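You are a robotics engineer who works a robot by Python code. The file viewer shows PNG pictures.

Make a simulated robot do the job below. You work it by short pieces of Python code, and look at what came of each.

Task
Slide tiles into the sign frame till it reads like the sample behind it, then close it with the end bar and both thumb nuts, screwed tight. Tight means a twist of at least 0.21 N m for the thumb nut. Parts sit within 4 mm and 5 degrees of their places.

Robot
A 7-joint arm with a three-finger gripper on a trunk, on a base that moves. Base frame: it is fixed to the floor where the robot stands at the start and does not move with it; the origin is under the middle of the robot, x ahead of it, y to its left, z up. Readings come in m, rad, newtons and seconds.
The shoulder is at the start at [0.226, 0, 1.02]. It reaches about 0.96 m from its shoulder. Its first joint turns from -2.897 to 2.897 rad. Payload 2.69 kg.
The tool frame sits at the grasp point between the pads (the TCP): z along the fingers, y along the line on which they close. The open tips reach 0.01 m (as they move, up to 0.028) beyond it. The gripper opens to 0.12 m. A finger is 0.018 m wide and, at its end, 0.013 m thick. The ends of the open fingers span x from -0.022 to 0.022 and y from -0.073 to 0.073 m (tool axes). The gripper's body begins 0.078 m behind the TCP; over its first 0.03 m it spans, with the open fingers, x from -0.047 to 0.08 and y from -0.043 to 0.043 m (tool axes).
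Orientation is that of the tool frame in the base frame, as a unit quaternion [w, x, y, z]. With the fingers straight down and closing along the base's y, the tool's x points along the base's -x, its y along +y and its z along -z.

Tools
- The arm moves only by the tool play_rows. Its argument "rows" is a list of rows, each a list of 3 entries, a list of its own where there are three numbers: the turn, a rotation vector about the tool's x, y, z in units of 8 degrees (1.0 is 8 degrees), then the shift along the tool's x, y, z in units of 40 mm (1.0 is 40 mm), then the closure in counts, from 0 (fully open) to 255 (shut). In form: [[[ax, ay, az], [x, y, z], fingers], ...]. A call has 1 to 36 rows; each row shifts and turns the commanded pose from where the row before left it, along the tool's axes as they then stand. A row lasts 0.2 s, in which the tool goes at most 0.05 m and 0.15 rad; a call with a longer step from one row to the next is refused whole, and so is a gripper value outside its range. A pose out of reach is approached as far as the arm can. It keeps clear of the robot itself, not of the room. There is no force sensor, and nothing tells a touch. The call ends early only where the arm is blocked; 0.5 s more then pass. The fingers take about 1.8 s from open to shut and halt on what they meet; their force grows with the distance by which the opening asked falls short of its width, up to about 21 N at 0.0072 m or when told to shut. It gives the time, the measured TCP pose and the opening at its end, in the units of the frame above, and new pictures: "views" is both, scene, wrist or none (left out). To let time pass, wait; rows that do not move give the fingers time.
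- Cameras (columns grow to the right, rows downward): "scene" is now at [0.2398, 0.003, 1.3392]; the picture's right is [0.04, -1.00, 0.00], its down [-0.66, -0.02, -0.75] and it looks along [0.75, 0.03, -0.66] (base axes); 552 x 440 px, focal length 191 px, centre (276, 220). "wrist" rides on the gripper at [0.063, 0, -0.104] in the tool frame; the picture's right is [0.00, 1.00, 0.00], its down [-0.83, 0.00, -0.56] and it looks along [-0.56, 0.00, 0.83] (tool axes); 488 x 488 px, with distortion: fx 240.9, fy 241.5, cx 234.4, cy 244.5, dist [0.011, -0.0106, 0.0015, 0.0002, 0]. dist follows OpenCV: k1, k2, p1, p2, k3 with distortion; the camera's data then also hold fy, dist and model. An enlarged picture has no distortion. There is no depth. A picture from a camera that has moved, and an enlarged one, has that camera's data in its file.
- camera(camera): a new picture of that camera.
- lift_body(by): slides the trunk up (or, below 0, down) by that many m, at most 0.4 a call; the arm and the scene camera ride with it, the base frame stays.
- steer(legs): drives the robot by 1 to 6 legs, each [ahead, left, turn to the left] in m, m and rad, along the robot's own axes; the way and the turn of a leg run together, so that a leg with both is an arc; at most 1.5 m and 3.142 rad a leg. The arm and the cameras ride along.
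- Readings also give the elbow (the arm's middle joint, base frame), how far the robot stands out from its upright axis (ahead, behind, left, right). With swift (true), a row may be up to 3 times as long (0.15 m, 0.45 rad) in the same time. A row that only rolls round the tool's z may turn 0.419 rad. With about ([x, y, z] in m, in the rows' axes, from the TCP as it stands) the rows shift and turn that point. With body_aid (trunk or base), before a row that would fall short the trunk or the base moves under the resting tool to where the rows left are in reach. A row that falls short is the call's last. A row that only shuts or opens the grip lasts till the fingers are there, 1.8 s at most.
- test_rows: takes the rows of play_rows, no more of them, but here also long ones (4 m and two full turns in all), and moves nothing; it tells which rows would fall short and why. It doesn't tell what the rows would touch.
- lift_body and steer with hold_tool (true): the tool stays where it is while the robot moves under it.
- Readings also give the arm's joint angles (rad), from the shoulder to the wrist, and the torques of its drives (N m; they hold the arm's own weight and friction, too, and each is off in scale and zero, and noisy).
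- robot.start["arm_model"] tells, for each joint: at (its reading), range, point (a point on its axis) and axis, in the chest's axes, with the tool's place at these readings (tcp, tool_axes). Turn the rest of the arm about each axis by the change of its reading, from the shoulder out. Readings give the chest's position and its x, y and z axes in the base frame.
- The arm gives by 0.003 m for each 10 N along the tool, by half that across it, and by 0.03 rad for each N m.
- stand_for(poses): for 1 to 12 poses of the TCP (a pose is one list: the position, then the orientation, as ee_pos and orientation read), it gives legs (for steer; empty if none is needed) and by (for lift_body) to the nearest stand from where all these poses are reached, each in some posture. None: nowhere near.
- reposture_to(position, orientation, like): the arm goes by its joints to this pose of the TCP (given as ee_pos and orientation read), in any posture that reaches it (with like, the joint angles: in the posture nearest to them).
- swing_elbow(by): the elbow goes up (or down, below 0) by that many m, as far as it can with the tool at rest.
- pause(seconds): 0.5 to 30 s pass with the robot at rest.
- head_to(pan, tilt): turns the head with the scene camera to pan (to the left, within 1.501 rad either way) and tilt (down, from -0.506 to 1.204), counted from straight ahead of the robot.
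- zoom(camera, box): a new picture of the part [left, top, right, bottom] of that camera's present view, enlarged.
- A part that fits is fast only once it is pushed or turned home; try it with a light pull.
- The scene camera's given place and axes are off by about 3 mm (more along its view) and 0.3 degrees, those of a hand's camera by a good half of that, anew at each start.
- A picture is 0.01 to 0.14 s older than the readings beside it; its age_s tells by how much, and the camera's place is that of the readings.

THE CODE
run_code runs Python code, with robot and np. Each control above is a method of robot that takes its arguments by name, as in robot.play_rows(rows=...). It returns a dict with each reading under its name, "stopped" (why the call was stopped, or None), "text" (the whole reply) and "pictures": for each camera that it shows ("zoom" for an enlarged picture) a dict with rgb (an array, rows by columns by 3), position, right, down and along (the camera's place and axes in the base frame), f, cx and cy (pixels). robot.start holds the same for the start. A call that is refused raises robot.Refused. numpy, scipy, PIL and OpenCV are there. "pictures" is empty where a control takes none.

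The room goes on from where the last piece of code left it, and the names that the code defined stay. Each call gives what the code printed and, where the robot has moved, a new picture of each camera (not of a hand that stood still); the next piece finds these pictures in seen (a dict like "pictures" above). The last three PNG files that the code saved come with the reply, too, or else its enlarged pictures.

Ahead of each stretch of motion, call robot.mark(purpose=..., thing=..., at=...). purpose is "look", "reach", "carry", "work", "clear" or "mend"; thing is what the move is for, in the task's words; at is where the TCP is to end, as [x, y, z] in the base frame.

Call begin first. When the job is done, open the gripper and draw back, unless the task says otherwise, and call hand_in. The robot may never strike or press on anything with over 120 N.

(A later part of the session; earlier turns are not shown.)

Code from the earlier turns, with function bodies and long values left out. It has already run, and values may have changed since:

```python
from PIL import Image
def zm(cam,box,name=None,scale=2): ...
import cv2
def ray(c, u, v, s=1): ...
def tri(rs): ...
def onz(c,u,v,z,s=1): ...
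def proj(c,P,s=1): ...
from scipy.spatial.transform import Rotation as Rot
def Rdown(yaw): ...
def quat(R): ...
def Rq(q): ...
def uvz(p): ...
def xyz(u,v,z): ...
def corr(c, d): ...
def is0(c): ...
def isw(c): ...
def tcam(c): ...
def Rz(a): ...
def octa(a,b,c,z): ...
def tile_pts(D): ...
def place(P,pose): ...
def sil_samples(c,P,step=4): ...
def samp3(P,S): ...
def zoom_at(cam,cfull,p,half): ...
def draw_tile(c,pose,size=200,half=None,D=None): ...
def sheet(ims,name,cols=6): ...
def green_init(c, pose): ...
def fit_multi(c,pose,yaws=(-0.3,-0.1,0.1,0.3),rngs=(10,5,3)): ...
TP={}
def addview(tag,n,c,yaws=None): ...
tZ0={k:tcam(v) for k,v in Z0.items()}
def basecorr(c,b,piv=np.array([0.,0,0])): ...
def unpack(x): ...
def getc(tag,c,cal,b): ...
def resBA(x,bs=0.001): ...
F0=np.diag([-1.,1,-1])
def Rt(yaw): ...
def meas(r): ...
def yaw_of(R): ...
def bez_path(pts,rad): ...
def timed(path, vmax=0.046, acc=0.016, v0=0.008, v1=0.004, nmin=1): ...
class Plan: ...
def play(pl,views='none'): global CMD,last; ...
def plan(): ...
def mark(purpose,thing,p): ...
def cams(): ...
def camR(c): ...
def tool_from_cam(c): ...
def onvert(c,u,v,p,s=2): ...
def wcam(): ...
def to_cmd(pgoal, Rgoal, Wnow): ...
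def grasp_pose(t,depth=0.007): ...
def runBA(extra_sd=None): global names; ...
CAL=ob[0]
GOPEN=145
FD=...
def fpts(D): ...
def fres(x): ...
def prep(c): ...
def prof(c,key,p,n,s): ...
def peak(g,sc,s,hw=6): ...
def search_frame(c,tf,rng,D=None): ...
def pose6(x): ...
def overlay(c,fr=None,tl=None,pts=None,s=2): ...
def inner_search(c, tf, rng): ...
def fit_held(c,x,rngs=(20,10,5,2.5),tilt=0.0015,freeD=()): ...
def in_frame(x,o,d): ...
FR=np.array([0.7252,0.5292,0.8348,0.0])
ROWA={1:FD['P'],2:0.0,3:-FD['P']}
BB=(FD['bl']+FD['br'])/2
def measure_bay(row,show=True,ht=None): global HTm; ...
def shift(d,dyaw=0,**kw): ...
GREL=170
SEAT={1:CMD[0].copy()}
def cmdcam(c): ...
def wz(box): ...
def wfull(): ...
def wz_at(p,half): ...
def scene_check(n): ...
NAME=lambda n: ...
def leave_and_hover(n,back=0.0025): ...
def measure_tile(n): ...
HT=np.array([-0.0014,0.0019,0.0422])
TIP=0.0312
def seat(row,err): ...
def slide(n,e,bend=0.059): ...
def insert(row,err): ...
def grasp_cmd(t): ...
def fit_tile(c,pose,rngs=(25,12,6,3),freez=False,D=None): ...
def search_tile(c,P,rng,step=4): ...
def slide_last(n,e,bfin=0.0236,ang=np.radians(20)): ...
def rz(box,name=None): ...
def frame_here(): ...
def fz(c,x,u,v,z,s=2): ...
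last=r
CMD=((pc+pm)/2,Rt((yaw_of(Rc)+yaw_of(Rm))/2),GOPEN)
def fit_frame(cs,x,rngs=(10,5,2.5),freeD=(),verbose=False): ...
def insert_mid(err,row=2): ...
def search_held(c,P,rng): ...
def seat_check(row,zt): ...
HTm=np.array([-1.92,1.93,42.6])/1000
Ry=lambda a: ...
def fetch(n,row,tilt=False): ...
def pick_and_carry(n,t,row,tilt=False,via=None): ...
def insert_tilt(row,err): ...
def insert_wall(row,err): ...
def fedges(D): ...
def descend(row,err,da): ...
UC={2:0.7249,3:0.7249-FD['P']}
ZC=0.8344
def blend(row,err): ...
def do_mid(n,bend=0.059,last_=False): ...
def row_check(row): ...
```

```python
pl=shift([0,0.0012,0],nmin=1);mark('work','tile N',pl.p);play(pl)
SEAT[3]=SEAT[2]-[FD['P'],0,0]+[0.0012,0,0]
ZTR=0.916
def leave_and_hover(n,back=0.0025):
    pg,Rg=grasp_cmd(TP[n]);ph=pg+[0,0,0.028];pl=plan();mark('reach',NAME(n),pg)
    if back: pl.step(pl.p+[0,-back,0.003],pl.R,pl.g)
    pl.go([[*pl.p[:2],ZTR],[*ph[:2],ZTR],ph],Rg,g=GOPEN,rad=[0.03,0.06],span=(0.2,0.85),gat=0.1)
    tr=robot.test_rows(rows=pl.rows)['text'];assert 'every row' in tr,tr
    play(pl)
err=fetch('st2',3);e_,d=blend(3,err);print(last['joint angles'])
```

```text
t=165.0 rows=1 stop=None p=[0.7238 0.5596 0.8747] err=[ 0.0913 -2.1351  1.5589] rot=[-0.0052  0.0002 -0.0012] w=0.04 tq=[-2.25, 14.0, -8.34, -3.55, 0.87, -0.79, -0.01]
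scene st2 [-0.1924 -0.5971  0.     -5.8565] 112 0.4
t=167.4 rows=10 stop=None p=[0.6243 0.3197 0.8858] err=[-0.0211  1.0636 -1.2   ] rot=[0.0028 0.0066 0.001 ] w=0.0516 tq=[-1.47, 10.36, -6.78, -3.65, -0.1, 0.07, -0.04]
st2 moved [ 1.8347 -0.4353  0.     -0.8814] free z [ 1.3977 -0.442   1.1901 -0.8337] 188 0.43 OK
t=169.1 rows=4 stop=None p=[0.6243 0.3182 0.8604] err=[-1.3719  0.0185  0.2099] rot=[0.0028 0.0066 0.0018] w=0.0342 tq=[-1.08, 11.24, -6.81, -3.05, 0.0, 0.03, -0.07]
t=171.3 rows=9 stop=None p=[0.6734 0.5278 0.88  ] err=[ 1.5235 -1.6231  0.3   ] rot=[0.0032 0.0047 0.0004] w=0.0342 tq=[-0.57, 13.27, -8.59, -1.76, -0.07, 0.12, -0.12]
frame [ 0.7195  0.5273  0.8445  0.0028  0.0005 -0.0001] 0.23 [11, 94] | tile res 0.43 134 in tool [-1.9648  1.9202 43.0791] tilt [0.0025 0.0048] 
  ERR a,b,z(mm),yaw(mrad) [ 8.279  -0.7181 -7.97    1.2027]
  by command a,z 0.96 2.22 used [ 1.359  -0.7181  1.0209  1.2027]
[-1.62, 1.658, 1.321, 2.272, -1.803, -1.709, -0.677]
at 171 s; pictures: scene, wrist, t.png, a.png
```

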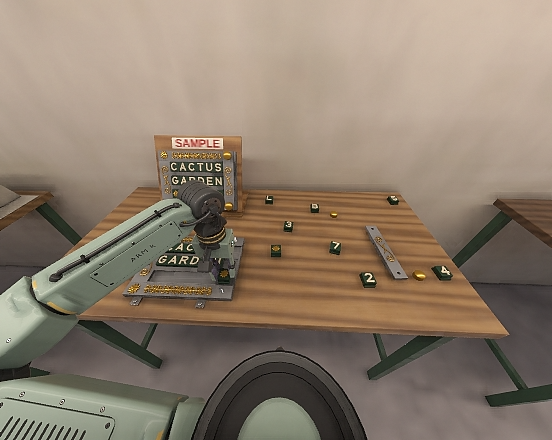

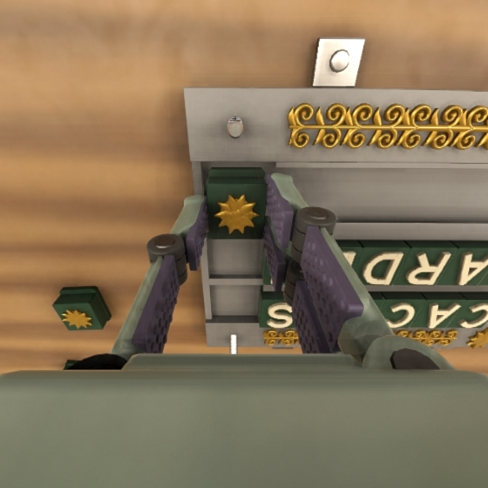

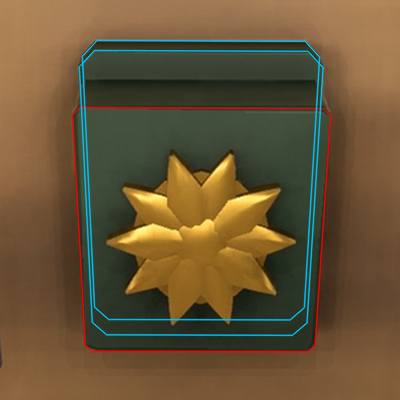

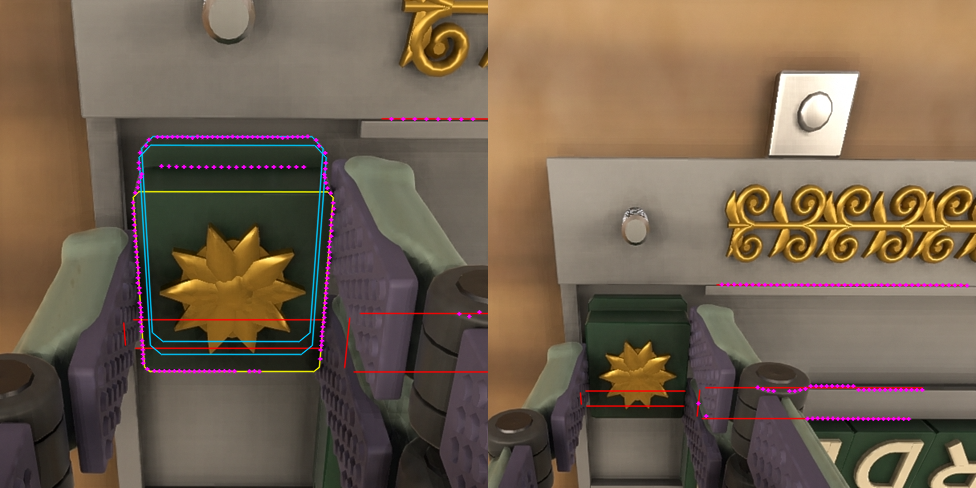

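```python
def fedges3(D):
    P,rw,lw,bl,br,zr,H,be=[D[k] for k in('P','rw','lw','bl','br','zr','H','be')];n=-1.5*P
    E=[((n+rw,br+.002,0),(n+rw,bl-.002,0),(n-.01,0,0)),
       ((n+rw+.0008,bl,0),(n+lw-.0005,bl,0),(n+lw-.002,bl+.02,0)),
       ((-H,be+.002,0),(-H,0.028,0),(-H+.01,0,0)),((-H,0.058,0),(-H,0.11,0),(-H+.01,0.08,0)),
       ((-H+.002,be,0),(n,be,0),(-H+.01,0,0))]
    for e in(-1,1):
        E.append(((-P/2+e*lw,bl+.045,0),(-P/2+e*lw,bl+.1,0),(-P/2,bl+.06,0)))
        E.append(((P/2+e*rw,br+.008,zr),(P/2+e*rw,bl-.012,zr),(P/2,0,zr)))
    return np.array(E)
fedges12=fedges
_sf=search_frame
def search_frame3(c,tf,rng,D=None):
    prep(c);E=fedges(D or FD);H,W=c['_L'].shape;I=[]
    for i,(a,b_,m) in enumerate(E):
        k=max(3,int(np.linalg.norm(a-b_)/0.0015));I+=[(i,t) for t in (np.arange(k)+.5)/k]
    I=np.array(I);ii=I[:,0].astype(int);t=I[:,1:2];X=E[ii,0]*(1-t)+E[ii,1]*t
    p=proj(c,tf(X));tg=proj(c,tf(E[ii,1]))-proj(c,tf(E[ii,0]));n=np.stack([tg[:,1],-tg[:,0]],1);n/=np.linalg.norm(n,axis=1)[:,None]
    n*=np.sign(((p-proj(c,tf(E[ii,2])))*n).sum(1))[:,None]
    s=np.arange(-rng-3,rng+3.01,0.25);m=rng+4;ok=(p[:,0]>m)&(p[:,0]<W-m)&(p[:,1]>m)&(p[:,1]<H-m)
    L=prof(c,'_L',p,n,s);R=prof(c,'_R',p,n,s);G=prof(c,'_G',p,n,s);B=prof(c,'_B',p,n,s)
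    wood=np.isin(ii,(2,3,4))[:,None]
    g=np.where(wood,-np.gradient(np.log(B+10),axis=1)*4,-np.gradient(np.log(L+10),axis=1)*4)
    grey=(R>G)&(G>B)&(R<1.35*B+4)
    sc=g*(np.roll(grey&(L>55),10,1)&np.where(wood,np.roll(R>1.5*B,-10,1),np.roll(grey|(L<60),-6,1)));sc[:,:12]=0;sc[:,-12:]=0
    d,v=peak(g,sc,s,5);ok&=v>0.02
    return I[ok],n[ok],(p+n*d[:,None])[ok]
def use_row(row):
    global fedges,search_frame
    fedges,search_frame=(fedges3,search_frame3) if row==3 else (fedges12,_sf)
def measure_bay(row,show=True,ht=None):
    global HTm
    use_row(row);W=wcam();pt,Rt_=tool_from_cam(W)
    c1=rz([165,125,315,275]);c2=rz([150,60,430,340] if row==3 else [150,0,430,280])
    x,D,M,e=fit_frame([c2],FR,rngs=(14,7));x,D,M,e=fit_frame([c1,c2],x,rngs=(6,3,2.5),verbose=VERB)
    tl=Rot.from_matrix(Rz(-yaw_of(Rt_))@Rt_@F0).as_rotvec()
    xt,S,q,e2,rr=fit_held(c1,np.r_[pt+Rt_@(HT if ht is None else ht),yaw_of(Rt_),tl[0],tl[1]],tilt=0.002)
    rel=in_frame(x,xt[:3],xt[:3])[0];HTm=Rt_.T@(xt[:3]-pt)
    err=np.array([rel[0]-ROWA[row],rel[1]-BB,rel[2],xt[3]-x[3]])
    print('frame',x,round(e,2),[len(m[0]) for m in M],'| tile res',round(e2,2),len(S),'in tool',HTm*1000,'tilt',xt[4:]-x[4:],'\n  ERR a,b,z(mm),yaw(mrad)',err*1000)
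    if show: Image.fromarray(np.hstack([overlay(c1,x,xt,np.r_[q,M[0][2]],1),overlay(c2,x,None,M[1][2],1)])).save('a.png')
    assert np.abs(x[:3]-FR[:3]).max()<0.003
    return err,x,xt
VERB=True
err=measure_bay(3)[0];e_,d=blend(3,err)
```

```text
{0: (-0.29, 28), 1: (-0.67, 3), 4: (0.22, 10)}
{0: (0.07, 28), 1: (-0.78, 3), 2: (-0.11, 35), 3: (-0.22, 25), 4: (-0.08, 21), 5: (-0.21, 36), 6: (-0.43, 17), 7: (-0.54, 34), 8: (0.2, 17)}
frame [0.7253 0.5276 0.8348 0.0009 0.0011 0.0014] 0.25 [41, 216] | tile res 0.44 139 in tool [-1.9619  1.9138 43.0754] tilt [0.0018 0.0033] 
  ERR a,b,z(mm),yaw(mrad) [ 2.4366 -1.0187  1.6213  1.4182]
  by command a,z 0.96 2.22 used [ 1.3561 -1.0187  1.8627  1.4182]
at 171 s; pictures: a.png
```

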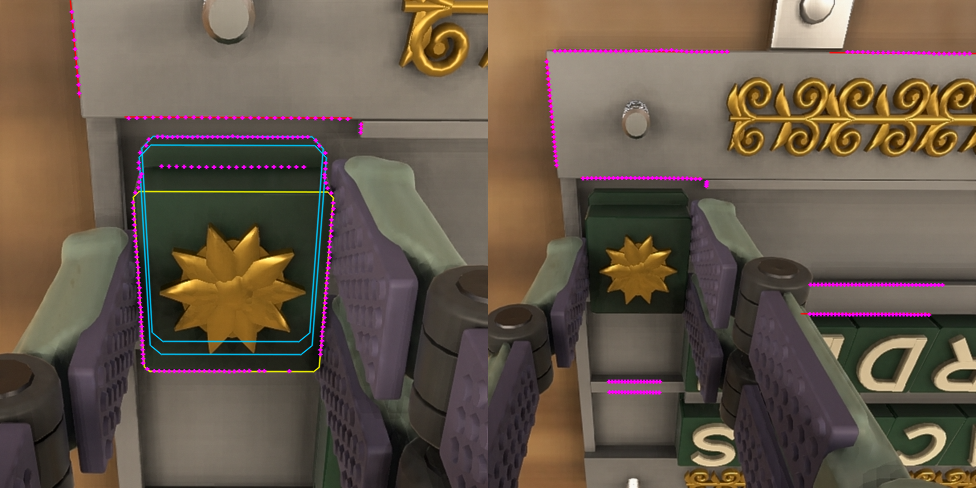

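```python
VERB=False
def lean_down(row,err):
    sg={1:1,3:-1}[row];zt=max(-0.0089,0.0005-(HTm[2]-TIP));pl=plan();p0=pl.p.copy();zz=min(err[2],-0.0018)
    for a,z in ((0.0009*sg,zz),(0.0011*sg,min(zz,-0.0028)),(0.0009*sg,-0.0058),(0.0005*sg,zt)):
        pl.step(p0+Rz(FR[3])@np.array([a-err[0],0,z-err[2]]),pl.R,pl.g)
    play(pl);return seat_check(row,zt)
play(shift([0.0006-0.0017,0.0005,-0.0015-0.0018],nmin=2))
err=measure_bay(3,ht=HTm)[0];e_,d=blend(3,err)
```

```text
t=172.1 rows=2 stop=None p=[0.6716 0.5303 0.8756] err=[ 0.8772  0.4147 -0.8   ] rot=[ 0.0012  0.0043 -0.0015] w=0.0342 tq=[-1.07, 13.14, -8.53, -1.81, -0.02, 0.04, -0.06]
frame [0.7243 0.5296 0.8349 0.0005 0.0006 0.0023] 0.36 [43, 214] | tile res 0.44 140 in tool [-1.9782  1.916  43.1232] tilt [0.001  0.0033] 
  ERR a,b,z(mm),yaw(mrad) [ 0.1509  0.3033 -2.4439 -1.0285]
  by command a,z -0.13 -1.12 used [ 0.0117  0.3033 -1.9156 -1.0285]
at 172 s; pictures: scene, wrist, a.png
```

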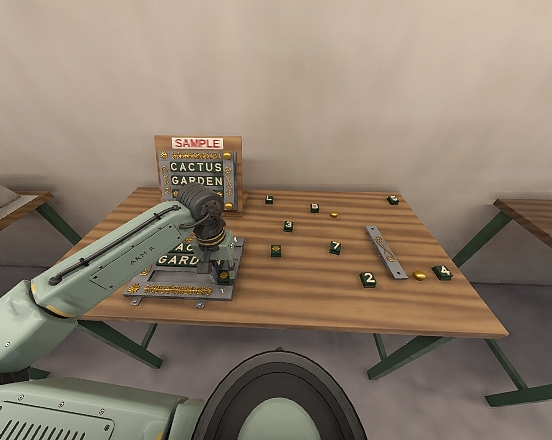

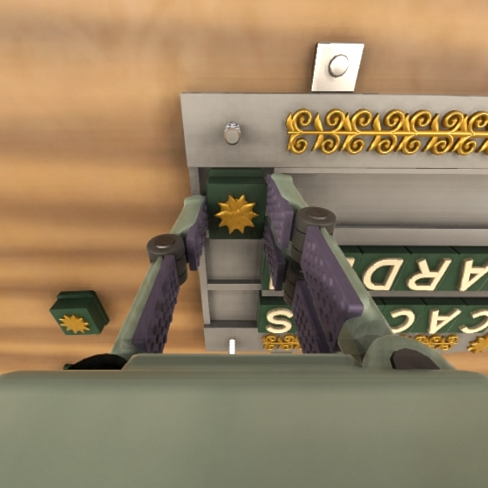

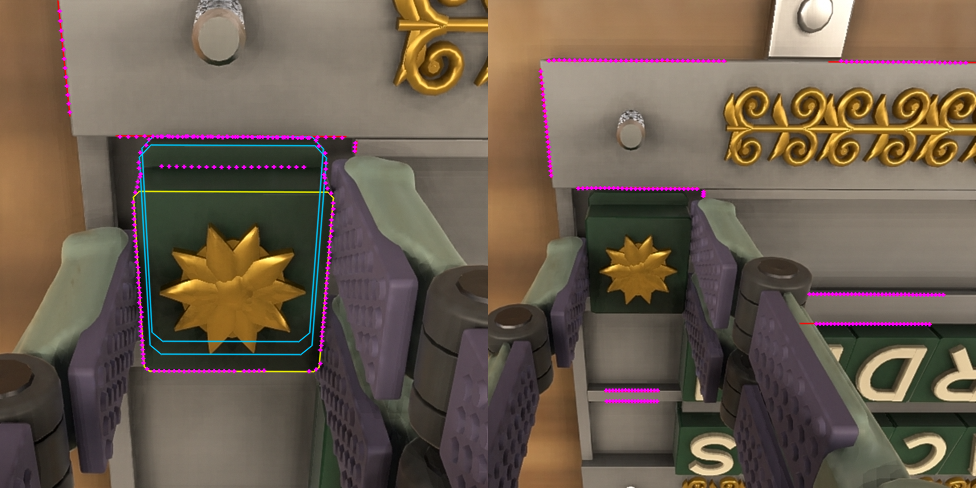

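```python
e_=err.copy();e_[0]=-0.0001
ok,e=lean_down(3,e_)
if ok: slide('st2',e)
```

```text
t=173.2 rows=4 stop=None p=[0.6708 0.5304 0.8713] err=[0.4795 0.5317 1.3561] rot=[ 0.0036  0.0027 -0.0015] w=0.0342 tq=[-1.67, 13.24, -7.79, -1.05, -0.54, -0.55, -0.13]
frame [0.723  0.5296 0.8364 0.0027 0.0004 0.0026] 0.32 [42, 211] | tile res 0.33 102 in tool [-1.8049  1.9032 42.8631] tilt [ 0.0038 -0.0019] 
  ERR a,b,z(mm),yaw(mrad) [ 0.02    0.5163 -7.8592  0.4692]
seated
t=175.2 rows=7 stop=None p=[0.6691 0.5891 0.869 ] err=[-1.2268  0.0955  1.06  ] rot=[ 0.0016  0.0023 -0.0015] w=0.0395 tq=[-1.09, 14.07, -8.89, -1.28, 0.04, -0.04, -0.04]
at 175 s; pictures: scene, wrist, a.png
```

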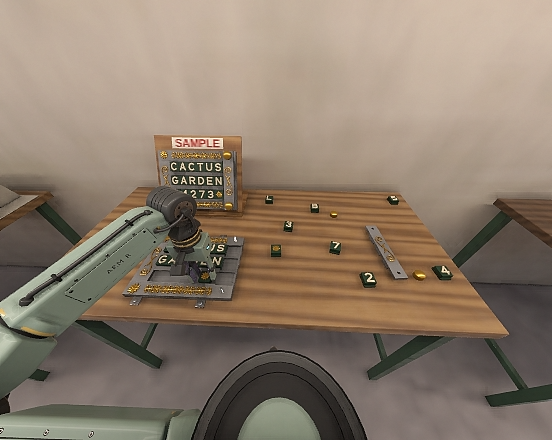

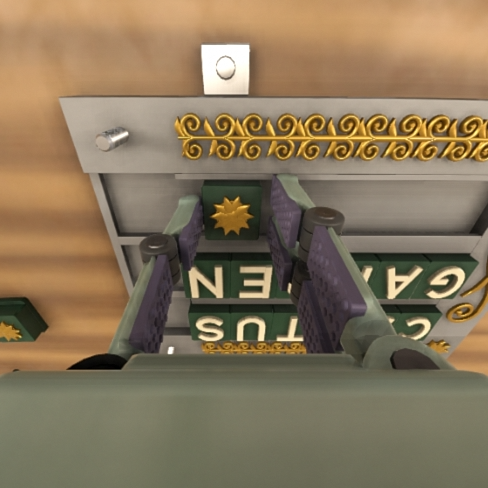

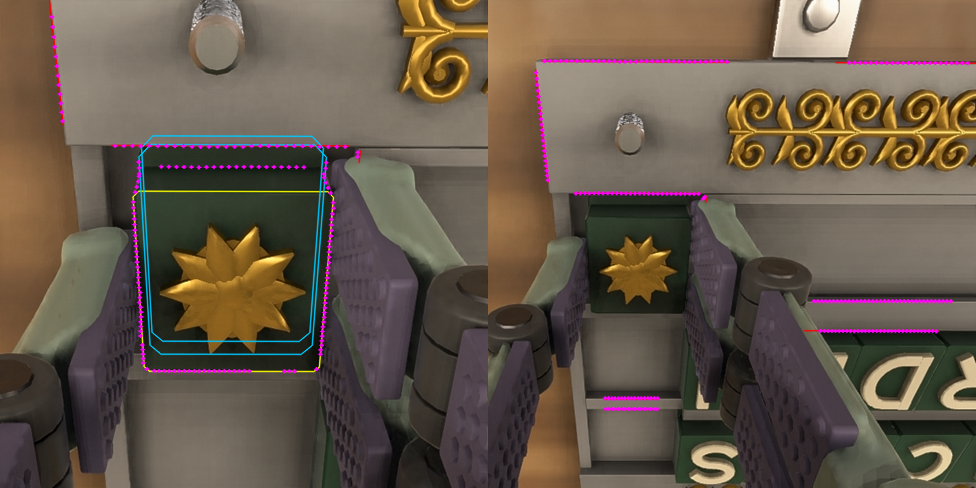

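```python
UC[3]+=0.0004;SEAT[3]=np.array([0.6723,0.5294,0.8678])
def do_low(n,bend=0.059,last_=False):
    err=fetch(n,3);err[0]-=0.0003;e_,d=blend(3,err)
    if d>0.0013:
        play(shift([0.0008-e_[0],0,0.0008-e_[2]],nmin=2));err=measure_bay(3,ht=HTm)[0];err[0]-=0.0003;e_,d=blend(3,err);assert d<0.0016
    ok,e=insert_wall(3,e_)
    if ok: slide_last(n,e,0.0255) if last_ else slide(n,e,bend)
ZTR=0.916
do_low('n4')
```

```text
scene n4 [-0.0099 -0.4893  0.     -0.3582] 117 0.37
t=180.1 rows=20 stop=None p=[ 0.7225 -0.1288  0.886 ] err=[-1.826  -0.6911 -1.    ] rot=[0.0015 0.0024 0.0006] w=0.0516 tq=[-0.79, 20.57, -9.32, -2.1, -0.03, -0.05, -0.03]
n4 moved [ 2.6819  1.7949  0.     -2.1719] free z [ 2.2377  1.745   1.1968 -2.9379] 187 0.38 OK
t=182.2 rows=4 stop=None p=[ 0.7252 -0.1261  0.8592] err=[-1.383   0.3269 -0.9968] rot=[ 0.0039  0.0008 -0.0043] w=0.034 tq=[-0.8, 21.12, -9.11, -2.04, -0.06, 0.07, -0.06]
t=186.2 rows=18 stop=None p=[0.6718 0.5287 0.881 ] err=[-0.485  -0.7209  0.7   ] rot=[ 0.0036  0.0027 -0.0035] w=0.034 tq=[-0.37, 13.4, -8.77, -2.28, -0.1, 0.05, -0.13]
frame [0.7243 0.5312 0.8357 0.0009 0.0005 0.0009] 0.22 [42, 212] | tile res 0.49 135 in tool [-0.9222  1.9306 42.0581] tilt [0.0056 0.0014] 
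  ERR a,b,z(mm),yaw(mrad) [-0.2519 -1.1605  3.5464 -1.8985]
  by command a,z -0.01 3.84 used [-0.281  -1.1605  3.6646 -1.8985]
t=187.6 rows=5 stop=None p=[0.672  0.5297 0.8676] err=[-0.0357  0.3359 -0.1354] rot=[ 0.0036  0.0027 -0.0015] w=0.034 tq=[-0.6, 13.52, -8.38, -1.88, -0.21, -0.12, -0.1]
frame [ 0.7244  0.5293  0.8347  0.003  -0.0002  0.0021] 0.36 [42, 197] | tile res 0.36 104 in tool [-0.7835  1.914  41.8429] tilt [0.0054 0.002 ] 
  ERR a,b,z(mm),yaw(mrad) [ 0.0151 -0.0741 -9.7071 -1.2525]
seated
t=189.5 rows=7 stop=None p=[0.6708 0.5893 0.8718] err=[-1.2526  0.253   3.2004] rot=[ 0.0079  0.0015 -0.0035] w=0.0391 tq=[-2.07, 12.94, -6.4, -1.44, 0.3, -0.23, -0.05]
at 190 s; pictures: scene, wrist, t.png, a.png
```

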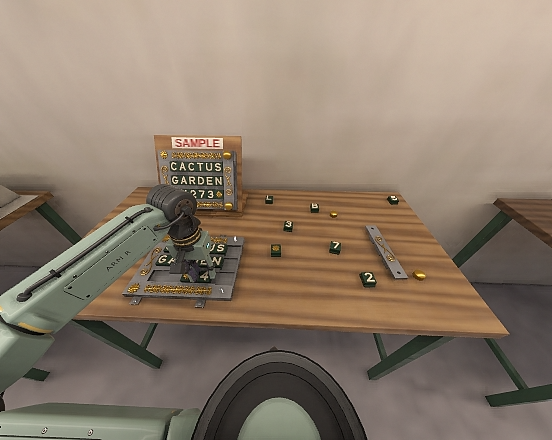

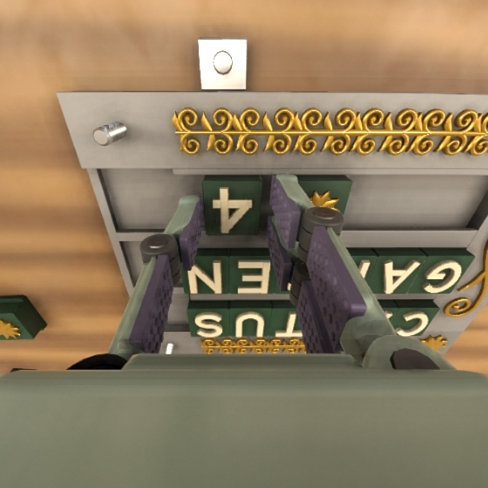

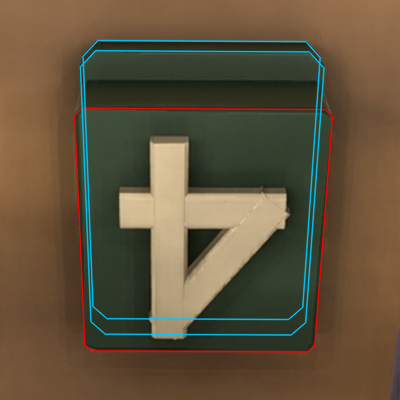

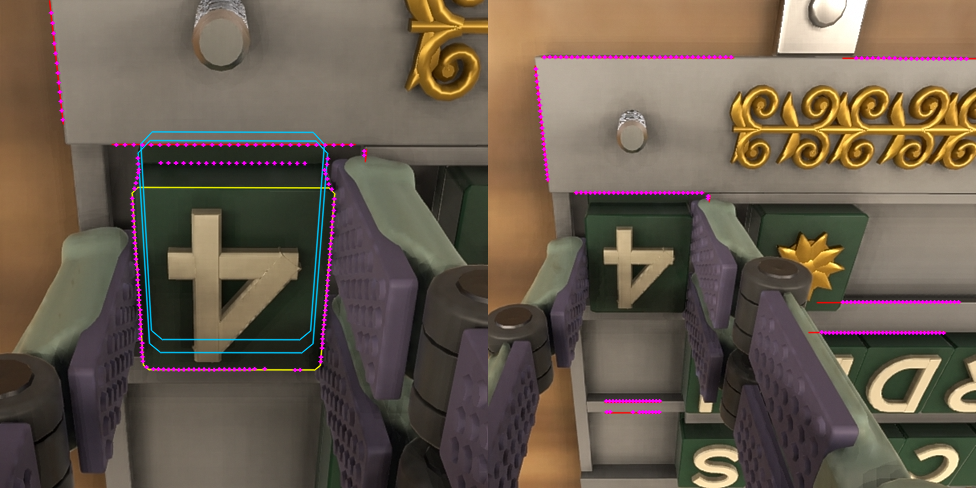

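```python
c=rz([180,140,380,300],'a.png');h=zm('scene',[170,255,225,295],'b.png',2)
use_row(3);c2=rz([50,60,400,340]);x,D,M,e_=fit_frame([c2],FR,rngs=(10,5,2.5));W=wcam();pt,Rt_=tool_from_cam(W)
print(x,'tool in frame',in_frame(x,pt,pt)[0]*1000)
```

```text
[ 0.7241  0.5296  0.8349  0.0003  0.0003 -0.0003] tool in frame [-53.1226  59.734   35.8876]
at 190 s; pictures: a.png, b.png
```

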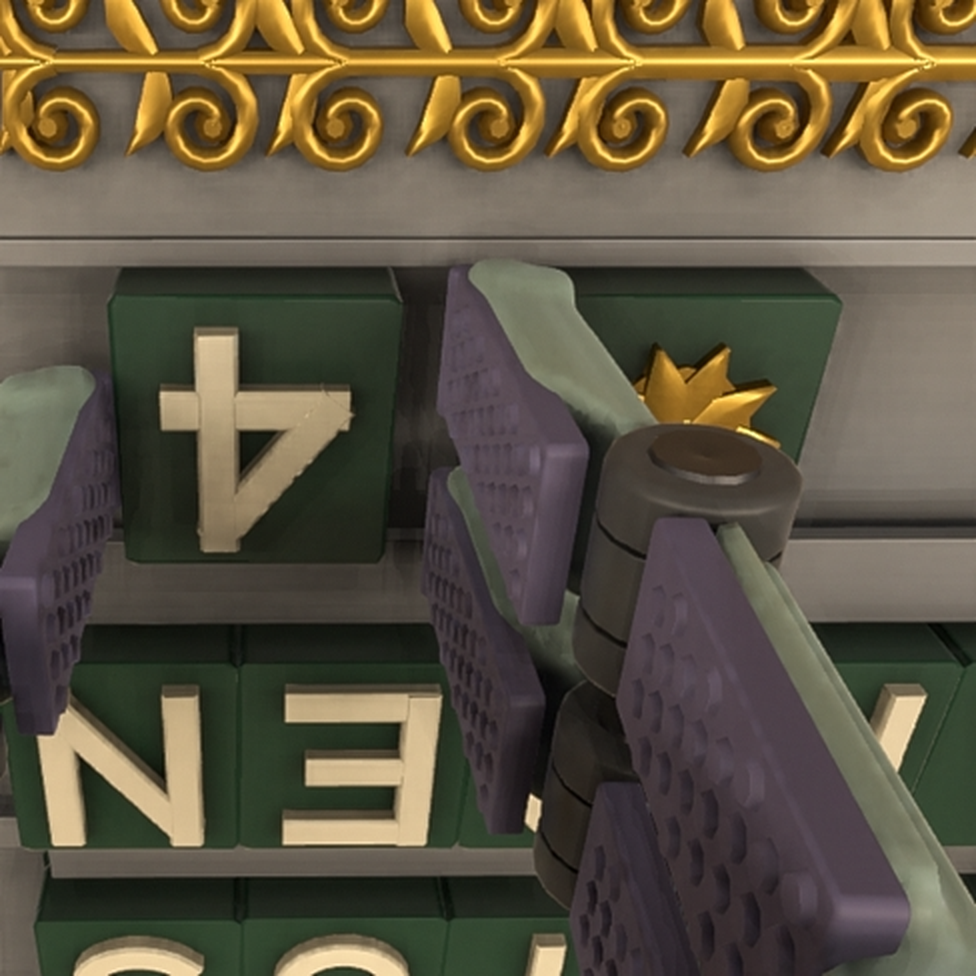

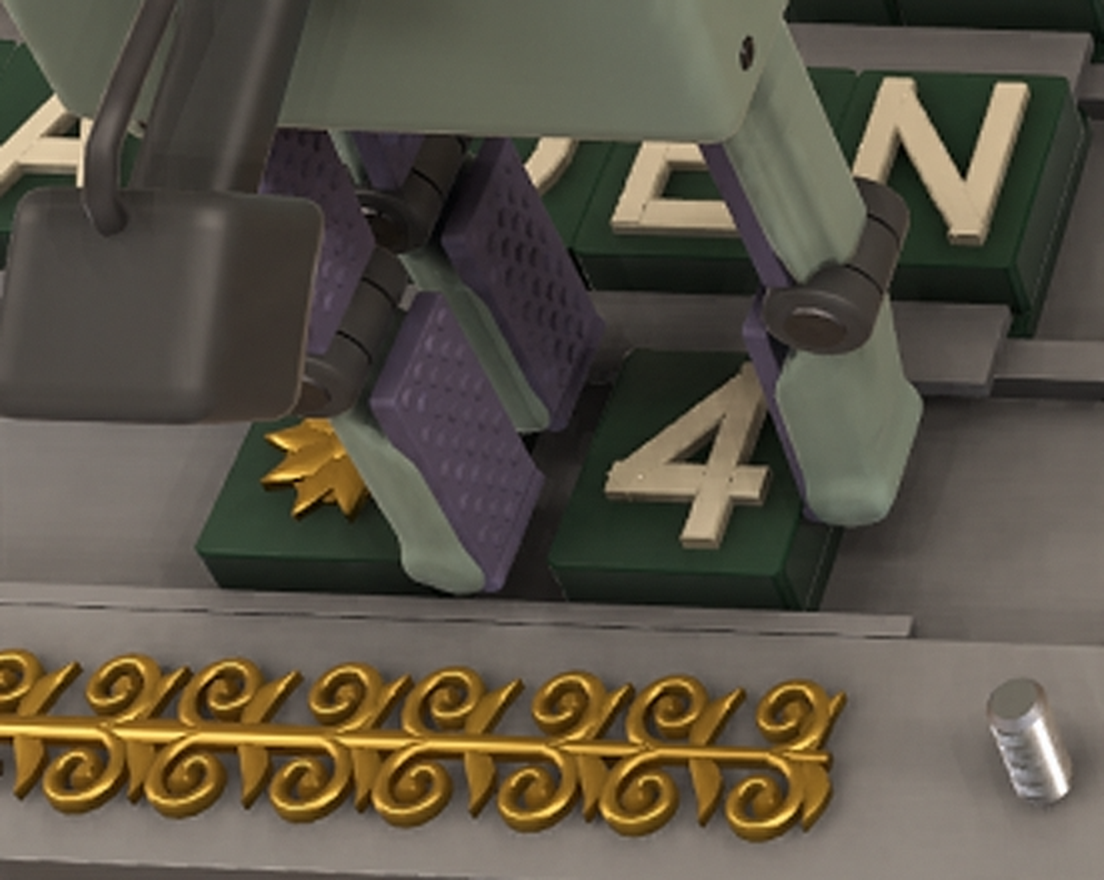

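```python
def slide(n,e,bend=0.059):
    db=bend-(e[1]+BB)+0.0028
    pl=plan();p1=pl.p.copy();p1[2]=0.8665;p2=p1+Rz(FR[3])@np.array([0,db,0]);mark('work',NAME(n),p2)
    pl.grip(GREL);pl.step(p1+[0,0.003,0],pl.R,GREL);pl.go([p2],vmax=0.015,acc=0.006,v0=0.006);play(pl)
do_low('n2')
```

```text
scene n2 [-0.0826 -0.6158  0.     -2.8507] 108 0.21
t=192.9 rows=15 stop=None p=[0.6895 0.1074 0.8868] err=[-1.8003  0.4642 -0.2   ] rot=[ 0.0042  0.0091 -0.0032] w=0.0515 tq=[-1.57, 14.05, -9.52, -2.39, 0.01, 0.12, -0.09]
n2 moved [ 2.765   0.9359  0.     -1.8828] free z [ 2.3272  0.8901  1.1905 -2.4648] 187 0.37 OK
t=194.6 rows=4 stop=None p=[0.6934 0.1067 0.8601] err=[-0.2273 -1.0506 -0.0905] rot=[ 0.0026  0.0067 -0.0007] w=0.0339 tq=[-1.08, 14.03, -9.19, -2.23, -0.07, 0.1, -0.06]
t=197.6 rows=13 stop=None p=[0.6724 0.5293 0.8801] err=[ 0.1139 -0.0566 -0.2   ] rot=[ 0.0055  0.0031 -0.0035] w=0.0339 tq=[-1.3, 13.15, -8.86, -2.02, 0.01, 0.12, -0.1]
frame [ 0.7239  0.5297  0.8342 -0.0002  0.0013  0.002 ] 0.21 [42, 194] | tile res 0.43 137 in tool [-0.6057  1.9118 42.5157] tilt [0.0027 0.0023] 
  ERR a,b,z(mm),yaw(mrad) [ 0.0046  0.8921  1.6965 -3.6323]
  by command a,z -0.33 3.38 used [-0.311   0.8921  2.3716 -3.6323]
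t=199.0 rows=5 stop=None p=[0.6725 0.5294 0.87  ] err=[ 0.3961 -0.0201  0.9716] rot=[-0.0007  0.0039 -0.0035] w=0.0339 tq=[-0.84, 14.15, -8.55, -1.94, -0.24, -0.2, -0.04]
frame [0.7254 0.5297 0.8354 0.001  0.0009 0.0027] 0.2 [43, 186] | tile res 0.25 99 in tool [-0.36    1.9142 42.1982] tilt [ 0.0009 -0.    ] 
  ERR a,b,z(mm),yaw(mrad) [-0.0218 -0.0895 -9.1047 -3.2057]
seated
t=201.0 rows=7 stop=None p=[0.6727 0.5902 0.8671] err=[0.6362 1.0969 0.6   ] rot=[-0.0004  0.002  -0.0035] w=0.0398 tq=[-0.59, 14.28, -8.47, -1.63, 0.1, -0.1, -0.02]
at 201 s; pictures: scene, wrist, t.png, a.png
```

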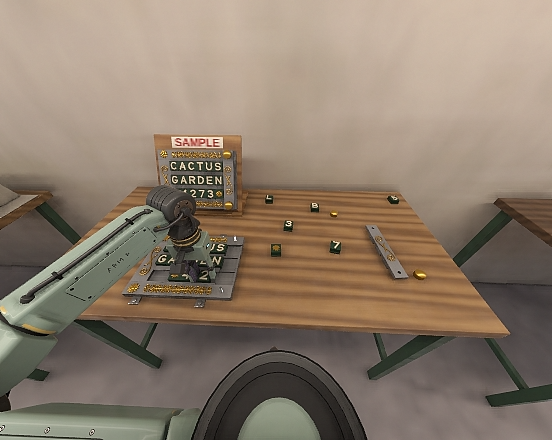

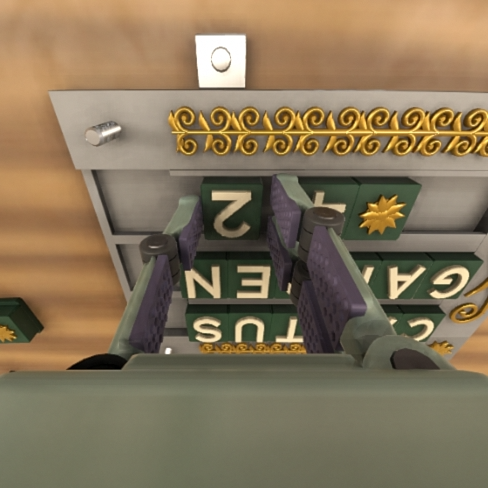

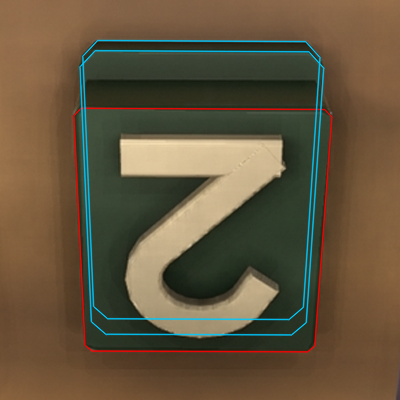

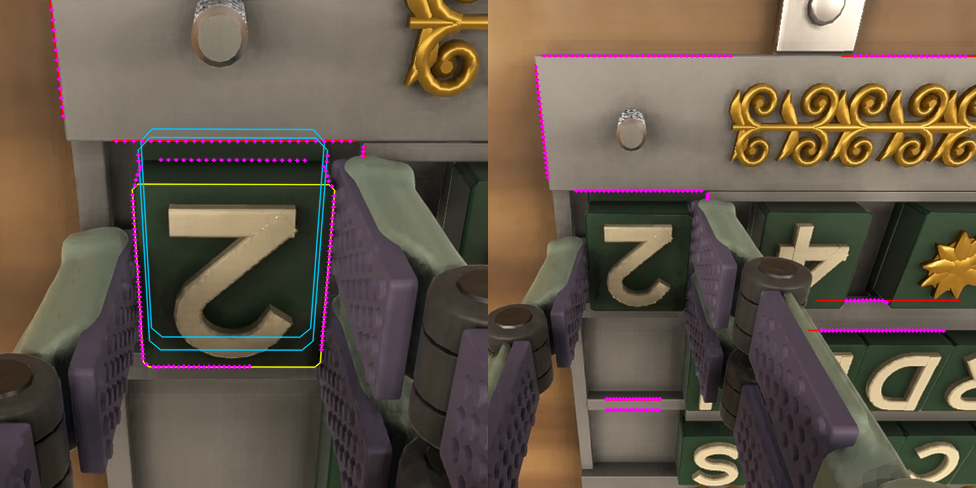

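```python
do_low('n7')
```

```text
scene n7 [ 0.1773 -0.0481  0.     10.351 ] 69 0.22
t=204.3 rows=14 stop=None p=[0.8098 0.1807 0.8843] err=[ 0.429  -0.6175 -2.7   ] rot=[ 0.0019  0.0021 -0.0041] w=0.0516 tq=[-1.15, 16.05, -9.09, -3.08, -0.16, -0.04, -0.06]
n7 moved [ 3.3457 -0.2787  0.     13.5847] free z [ 2.4931 -0.0749  2.8288 11.847 ] 191 0.4 OK
t=205.9 rows=4 stop=None p=[0.8106 0.1818 0.8586] err=[-1.22    0.5685 -2.4   ] rot=[ 0.0036  0.0063 -0.0014] w=0.0342 tq=[-0.6, 16.42, -9.64, -2.5, -0.1, 0.03, -0.05]
t=208.7 rows=12 stop=None p=[0.6732 0.53   0.8792] err=[ 0.9355  0.5876 -1.1   ] rot=[0.0008 0.0063 0.0004] w=0.0342 tq=[-0.63, 13.81, -8.95, -1.58, -0.05, 0.06, -0.15]
frame [ 0.7244  0.5289  0.8352 -0.0002  0.0019  0.0013] 0.23 [41, 193] | tile res 0.42 136 in tool [-2.0058  1.9127 42.2762] tilt [-0.0002  0.0043] 
  ERR a,b,z(mm),yaw(mrad) [ 1.9164 -0.146   1.2051 -1.9385]
  by command a,z 1.07 3.62 used [ 1.345  -0.146   2.4238 -1.9385]
t=210.2 rows=5 stop=None p=[0.6707 0.5301 0.8679] err=[ 0.2742  0.6794 -1.0762] rot=[-0.0004  0.002   0.0004] w=0.0342 tq=[-1.86, 12.31, -7.66, -1.32, -0.38, -0.72, -0.04]
frame [0.7242 0.5297 0.8356 0.0016 0.0004 0.0027] 0.22 [41, 184] | tile res 0.3 100 in tool [-1.8024  1.915  42.0386] tilt [ 0.0006 -0.0014] 
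  ERR a,b,z(mm),yaw(mrad) [ 0.0587  0.3163 -9.6766 -1.2101]
seated
t=212.2 rows=7 stop=None p=[0.6707 0.5897 0.8656] err=[ 0.2274  1.0158 -0.9   ] rot=[-0.0004  0.002  -0.0015] w=0.0394 tq=[-1.2, 14.43, -9.16, -1.94, 0.15, -0.08, -0.05]
at 212 s; pictures: scene, wrist, t.png, a.png
```

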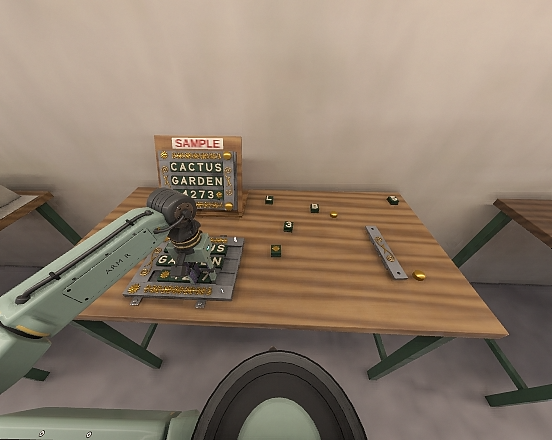

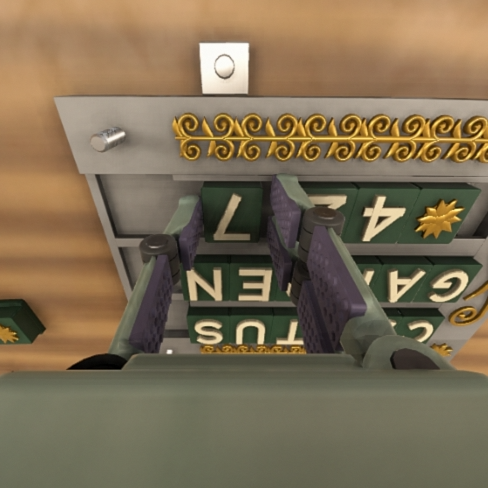

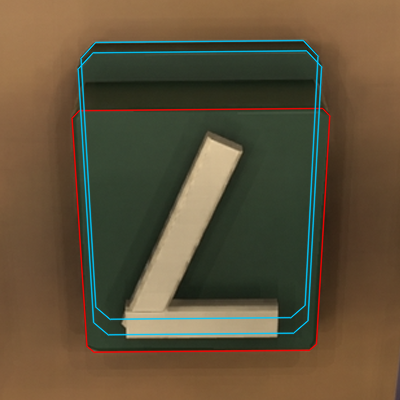

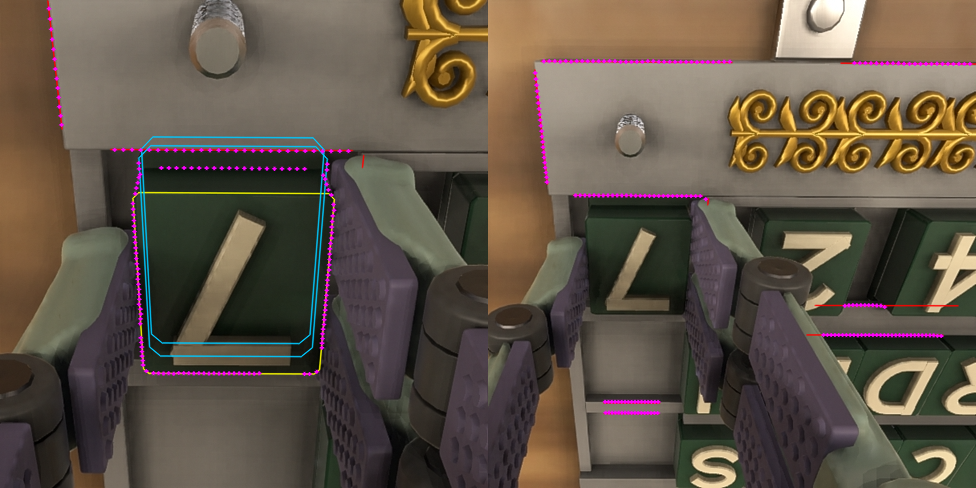

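```python
UC[3]+=0.0002
do_low('n3',0.055)
```

```text
scene n3 [ 0.2525 -0.0387  0.     10.9857] 66 0.34
t=215.0 rows=12 stop=None p=[0.9086 0.3421 0.884 ] err=[-1.1388  0.694  -3.    ] rot=[0.0033 0.0064 0.0013] w=0.0515 tq=[-0.89, 18.29, -9.89, -1.57, 0.02, 0.11, -0.14]
n3 moved [ 3.0648 -0.7289  0.      3.2885] free z [ 2.2299 -0.5707  2.7413 -1.1345] 191 0.37 OK
t=216.6 rows=4 stop=None p=[0.9098 0.3414 0.8589] err=[-2.2206  0.5306 -2.1   ] rot=[0.0033 0.0064 0.0024] w=0.034 tq=[-0.94, 19.15, -9.71, -1.5, -0.04, 0.03, -0.07]
t=219.2 rows=11 stop=None p=[0.6714 0.5302 0.88  ] err=[-0.8826  0.8417 -0.3   ] rot=[-0.0007  0.0039 -0.0058] w=0.034 tq=[-0.68, 13.5, -8.76, -1.89, 0.01, 0.04, -0.11]
frame [0.7246 0.5282 0.8351 0.0002 0.0008 0.0021] 0.24 [43, 192] | tile res 0.36 129 in tool [-1.2141  1.9073 41.6552] tilt [-0.0001  0.0037] 
  ERR a,b,z(mm),yaw(mrad) [-1.0076  0.2566  2.3009 -0.8556]
  by command a,z 0.08 4.24 used [-0.3181  0.2566  3.0785 -0.8556]
t=220.1 rows=2 stop=None p=[0.6711 0.5287 0.8774] err=[-2.3643 -0.697  -0.6215] rot=[-0.0007  0.0039 -0.0058] w=0.034 tq=[-1.34, 13.08, -8.54, -2.39, 0.0, 0.12, -0.08]
frame [ 0.7248  0.529   0.8361 -0.0016  0.001   0.002 ] 0.2 [42, 191] | tile res 0.39 127 in tool [-1.2118  1.912  41.6028] tilt [0.0008 0.0034] 
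  ERR a,b,z(mm),yaw(mrad) [ 0.0931 -0.5166 -0.2718 -0.5449]
  by command a,z 1.2 2.02 used [ 0.7977 -0.5166  0.8187 -0.5449]
t=221.3 rows=5 stop=None p=[0.6714 0.5289 0.8688] err=[-0.7307 -0.458   0.4972] rot=[-0.0011  0.0059 -0.0035] w=0.034 tq=[-1.12, 13.2, -8.39, -1.7, -0.06, -0.04, -0.12]
frame [0.7254 0.5291 0.8362 0.0002 0.0003 0.0026] 0.22 [41, 185] | tile res 0.28 103 in tool [-1.0689  1.8958 41.4679] tilt [-0.0009  0.0011] 
  ERR a,b,z(mm),yaw(mrad) [-0.0404 -0.4682 -9.3526 -2.1229]
seated
t=223.4 rows=7 stop=None p=[0.6713 0.5853 0.8664] err=[-0.8001 -0.1371 -0.1   ] rot=[-0.0031  0.0055 -0.0035] w=0.0392 tq=[-1.91, 14.09, -8.69, -1.66, 0.21, -0.16, -0.05]
at 224 s; pictures: scene, wrist, t.png, a.png
```

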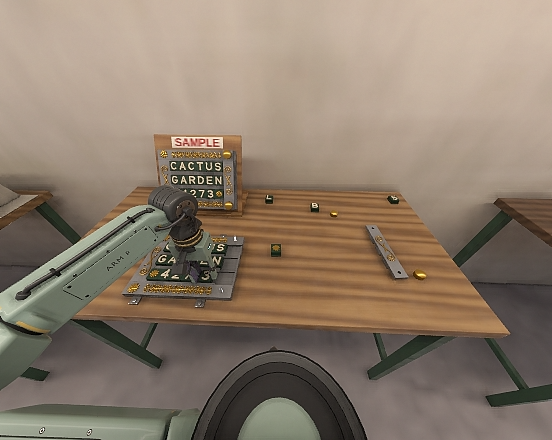

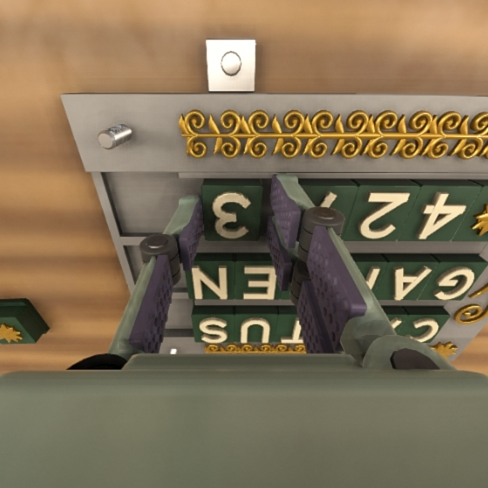

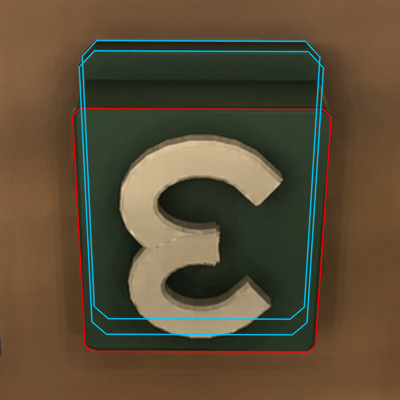

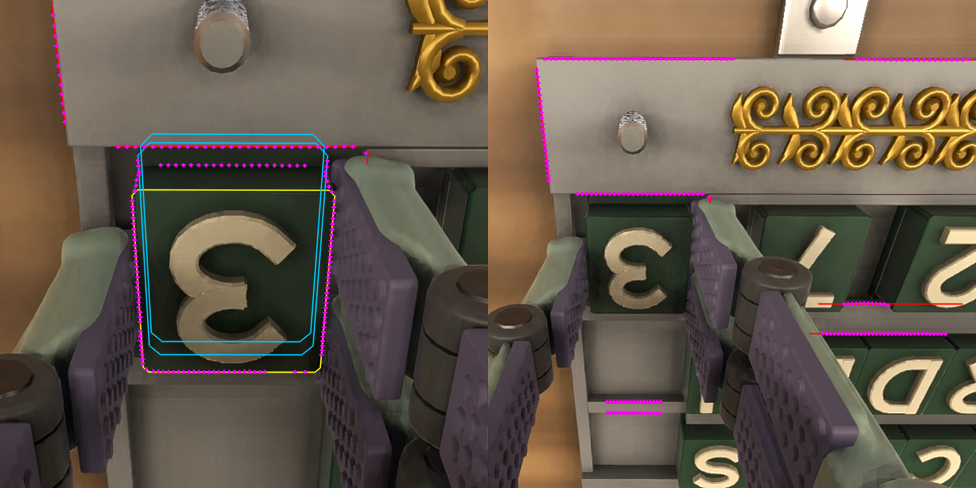

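```python
ZTR=0.908
err=fetch('st1',3);err[0]-=0.0003;e_,d=blend(3,err)
if d>0.0016:
    play(shift([0.0008-e_[0],0,0.0008-e_[2]],nmin=2));err=measure_bay(3,ht=HTm)[0];err[0]-=0.0003;e_,d=blend(3,err);assert d<0.0018
ok,e=insert_wall(3,e_)
if ok:
    e[2]+=0.001;slide_last('st1',e,0.0258);row_check(3)
```

```text
scene st1 [ 0.0465 -0.0797  0.      0.6928] 86 0.3
t=225.9 rows=10 stop=None p=[0.7878 0.3864 0.8855] err=[-1.7558  1.817  -1.5   ] rot=[-0.0013  0.0059 -0.0021] w=0.0518 tq=[-1.41, 14.47, -9.43, -2.07, 0.01, 0.09, -0.05]
st1 moved [ 2.5332 -0.4904  0.     -0.493 ] free z [ 2.0701 -0.5128  1.2623 -1.5512] 188 0.39 OK
t=227.6 rows=4 stop=None p=[0.7917 0.3853 0.8597] err=[ 0.0323  1.2609 -0.5623] rot=[ 0.0007  0.0063 -0.0005] w=0.0339 tq=[-0.76, 14.87, -9.3, -2.23, -0.03, -0.02, -0.07]
t=229.7 rows=8 stop=None p=[0.6701 0.5305 0.8818] err=[-2.1621  1.0921  1.5   ] rot=[0.0032 0.0047 0.0024] w=0.0339 tq=[-0.84, 12.84, -8.94, -2.19, -0.05, 0.08, -0.11]
frame [0.725  0.5298 0.8352 0.001  0.0011 0.0017] 0.22 [42, 193] | tile res 0.46 135 in tool [-0.6679  1.9093 41.8487] tilt [0.0012 0.0028] 
  ERR a,b,z(mm),yaw(mrad) [-1.0299  0.6926  2.6129  2.4927]
  by command a,z -0.46 4.05 used [-0.8643  0.6926  3.1882  2.4927]
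t=231.1 rows=5 stop=None p=[0.6722 0.5312 0.8678] err=[-0.4417  1.8017 -0.4118] rot=[0.0012 0.0043 0.0004] w=0.0339 tq=[-0.88, 14.2, -8.23, -1.85, -0.19, -0.24, -0.12]
frame [0.7242 0.5292 0.8351 0.0003 0.0007 0.0024] 0.19 [42, 185] | tile res 0.31 99 in tool [-0.5309  1.9071 41.6628] tilt [0.0004 0.0019] 
  ERR a,b,z(mm),yaw(mrad) [-0.0208  0.9278 -9.9374  2.6426]
seated
t=233.8 rows=11 stop=None p=[0.671  0.5603 0.8725] err=[-1.6308  0.0334 -0.7335] rot=[ 0.0005  0.0017 -0.0029] w=0.04 tq=[-1.8, 12.79, -7.75, -3.1, 0.74, -0.55, -0.05]
frame [ 0.7254  0.5301  0.8356  0.0006 -0.0002  0.0002] 0.12744277861677855 [98, 36]
at 234 s; pictures: scene, wrist, t.png, a.png, b.png
```

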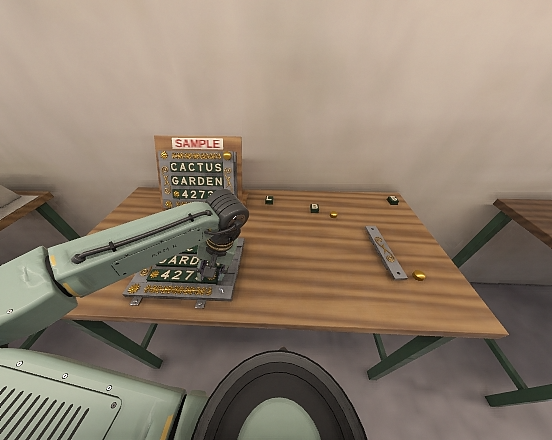

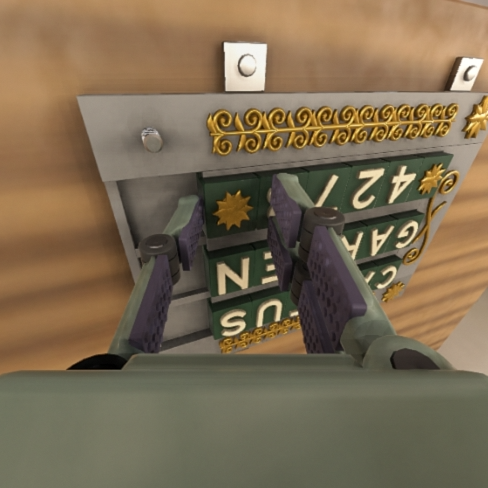

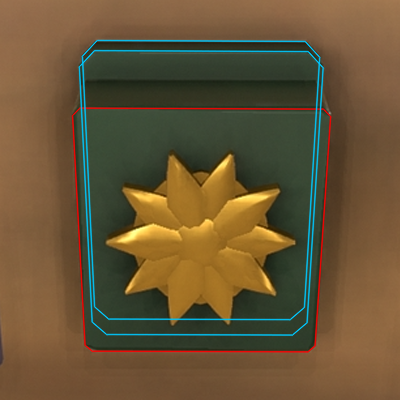

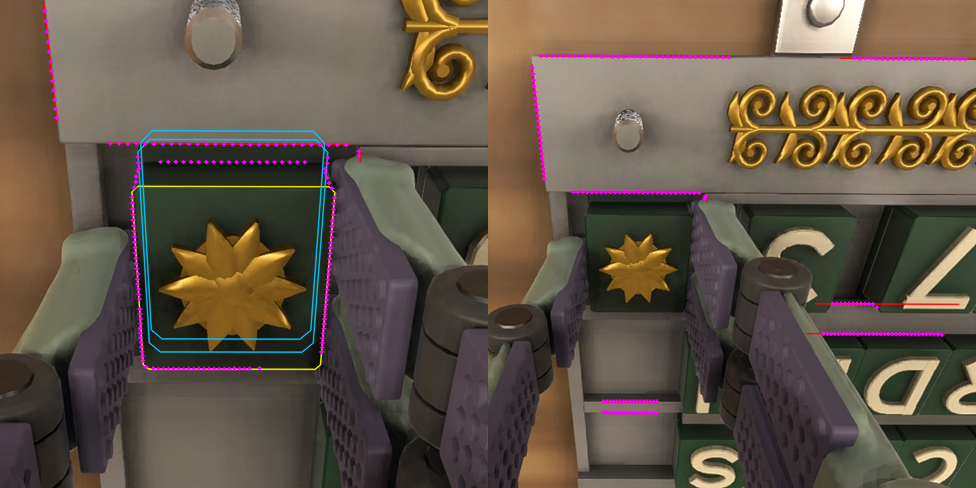

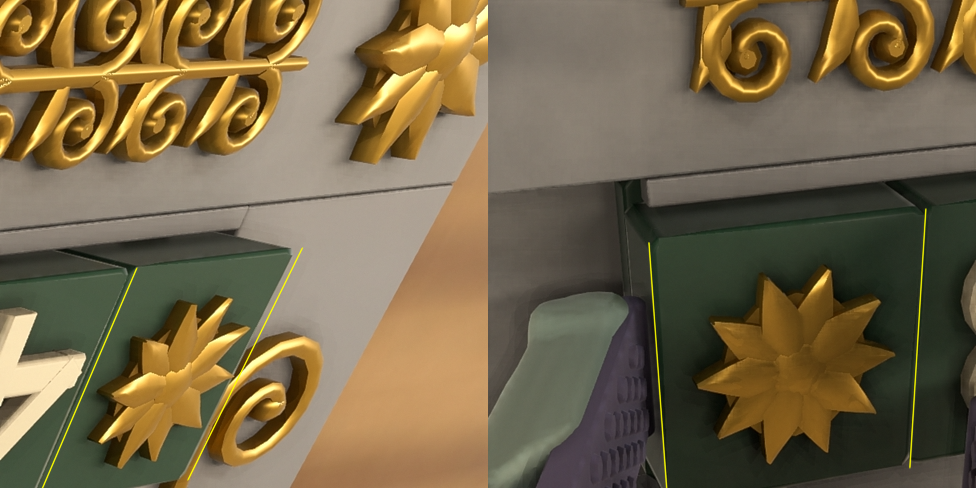

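```python
bs2=corr(tcam(zm('scene',[352,218,440,288],'a.png',2)),CAL['s'])
bs0=corr(tZ0['t3'],CAL['s']);bs0b=corr(tZ0['t2'],CAL['s'])
Image.fromarray(np.hstack([bs0['rgb'],bs0b['rgb']])).resize((1656,660),Image.LANCZOS).save('b.png')
ns2=corr(tcam(zm('scene',[318,202,348,226],'c.png',1)),CAL['s'])
```

```text
at 234 s; pictures: a.png, b.png, c.png
```

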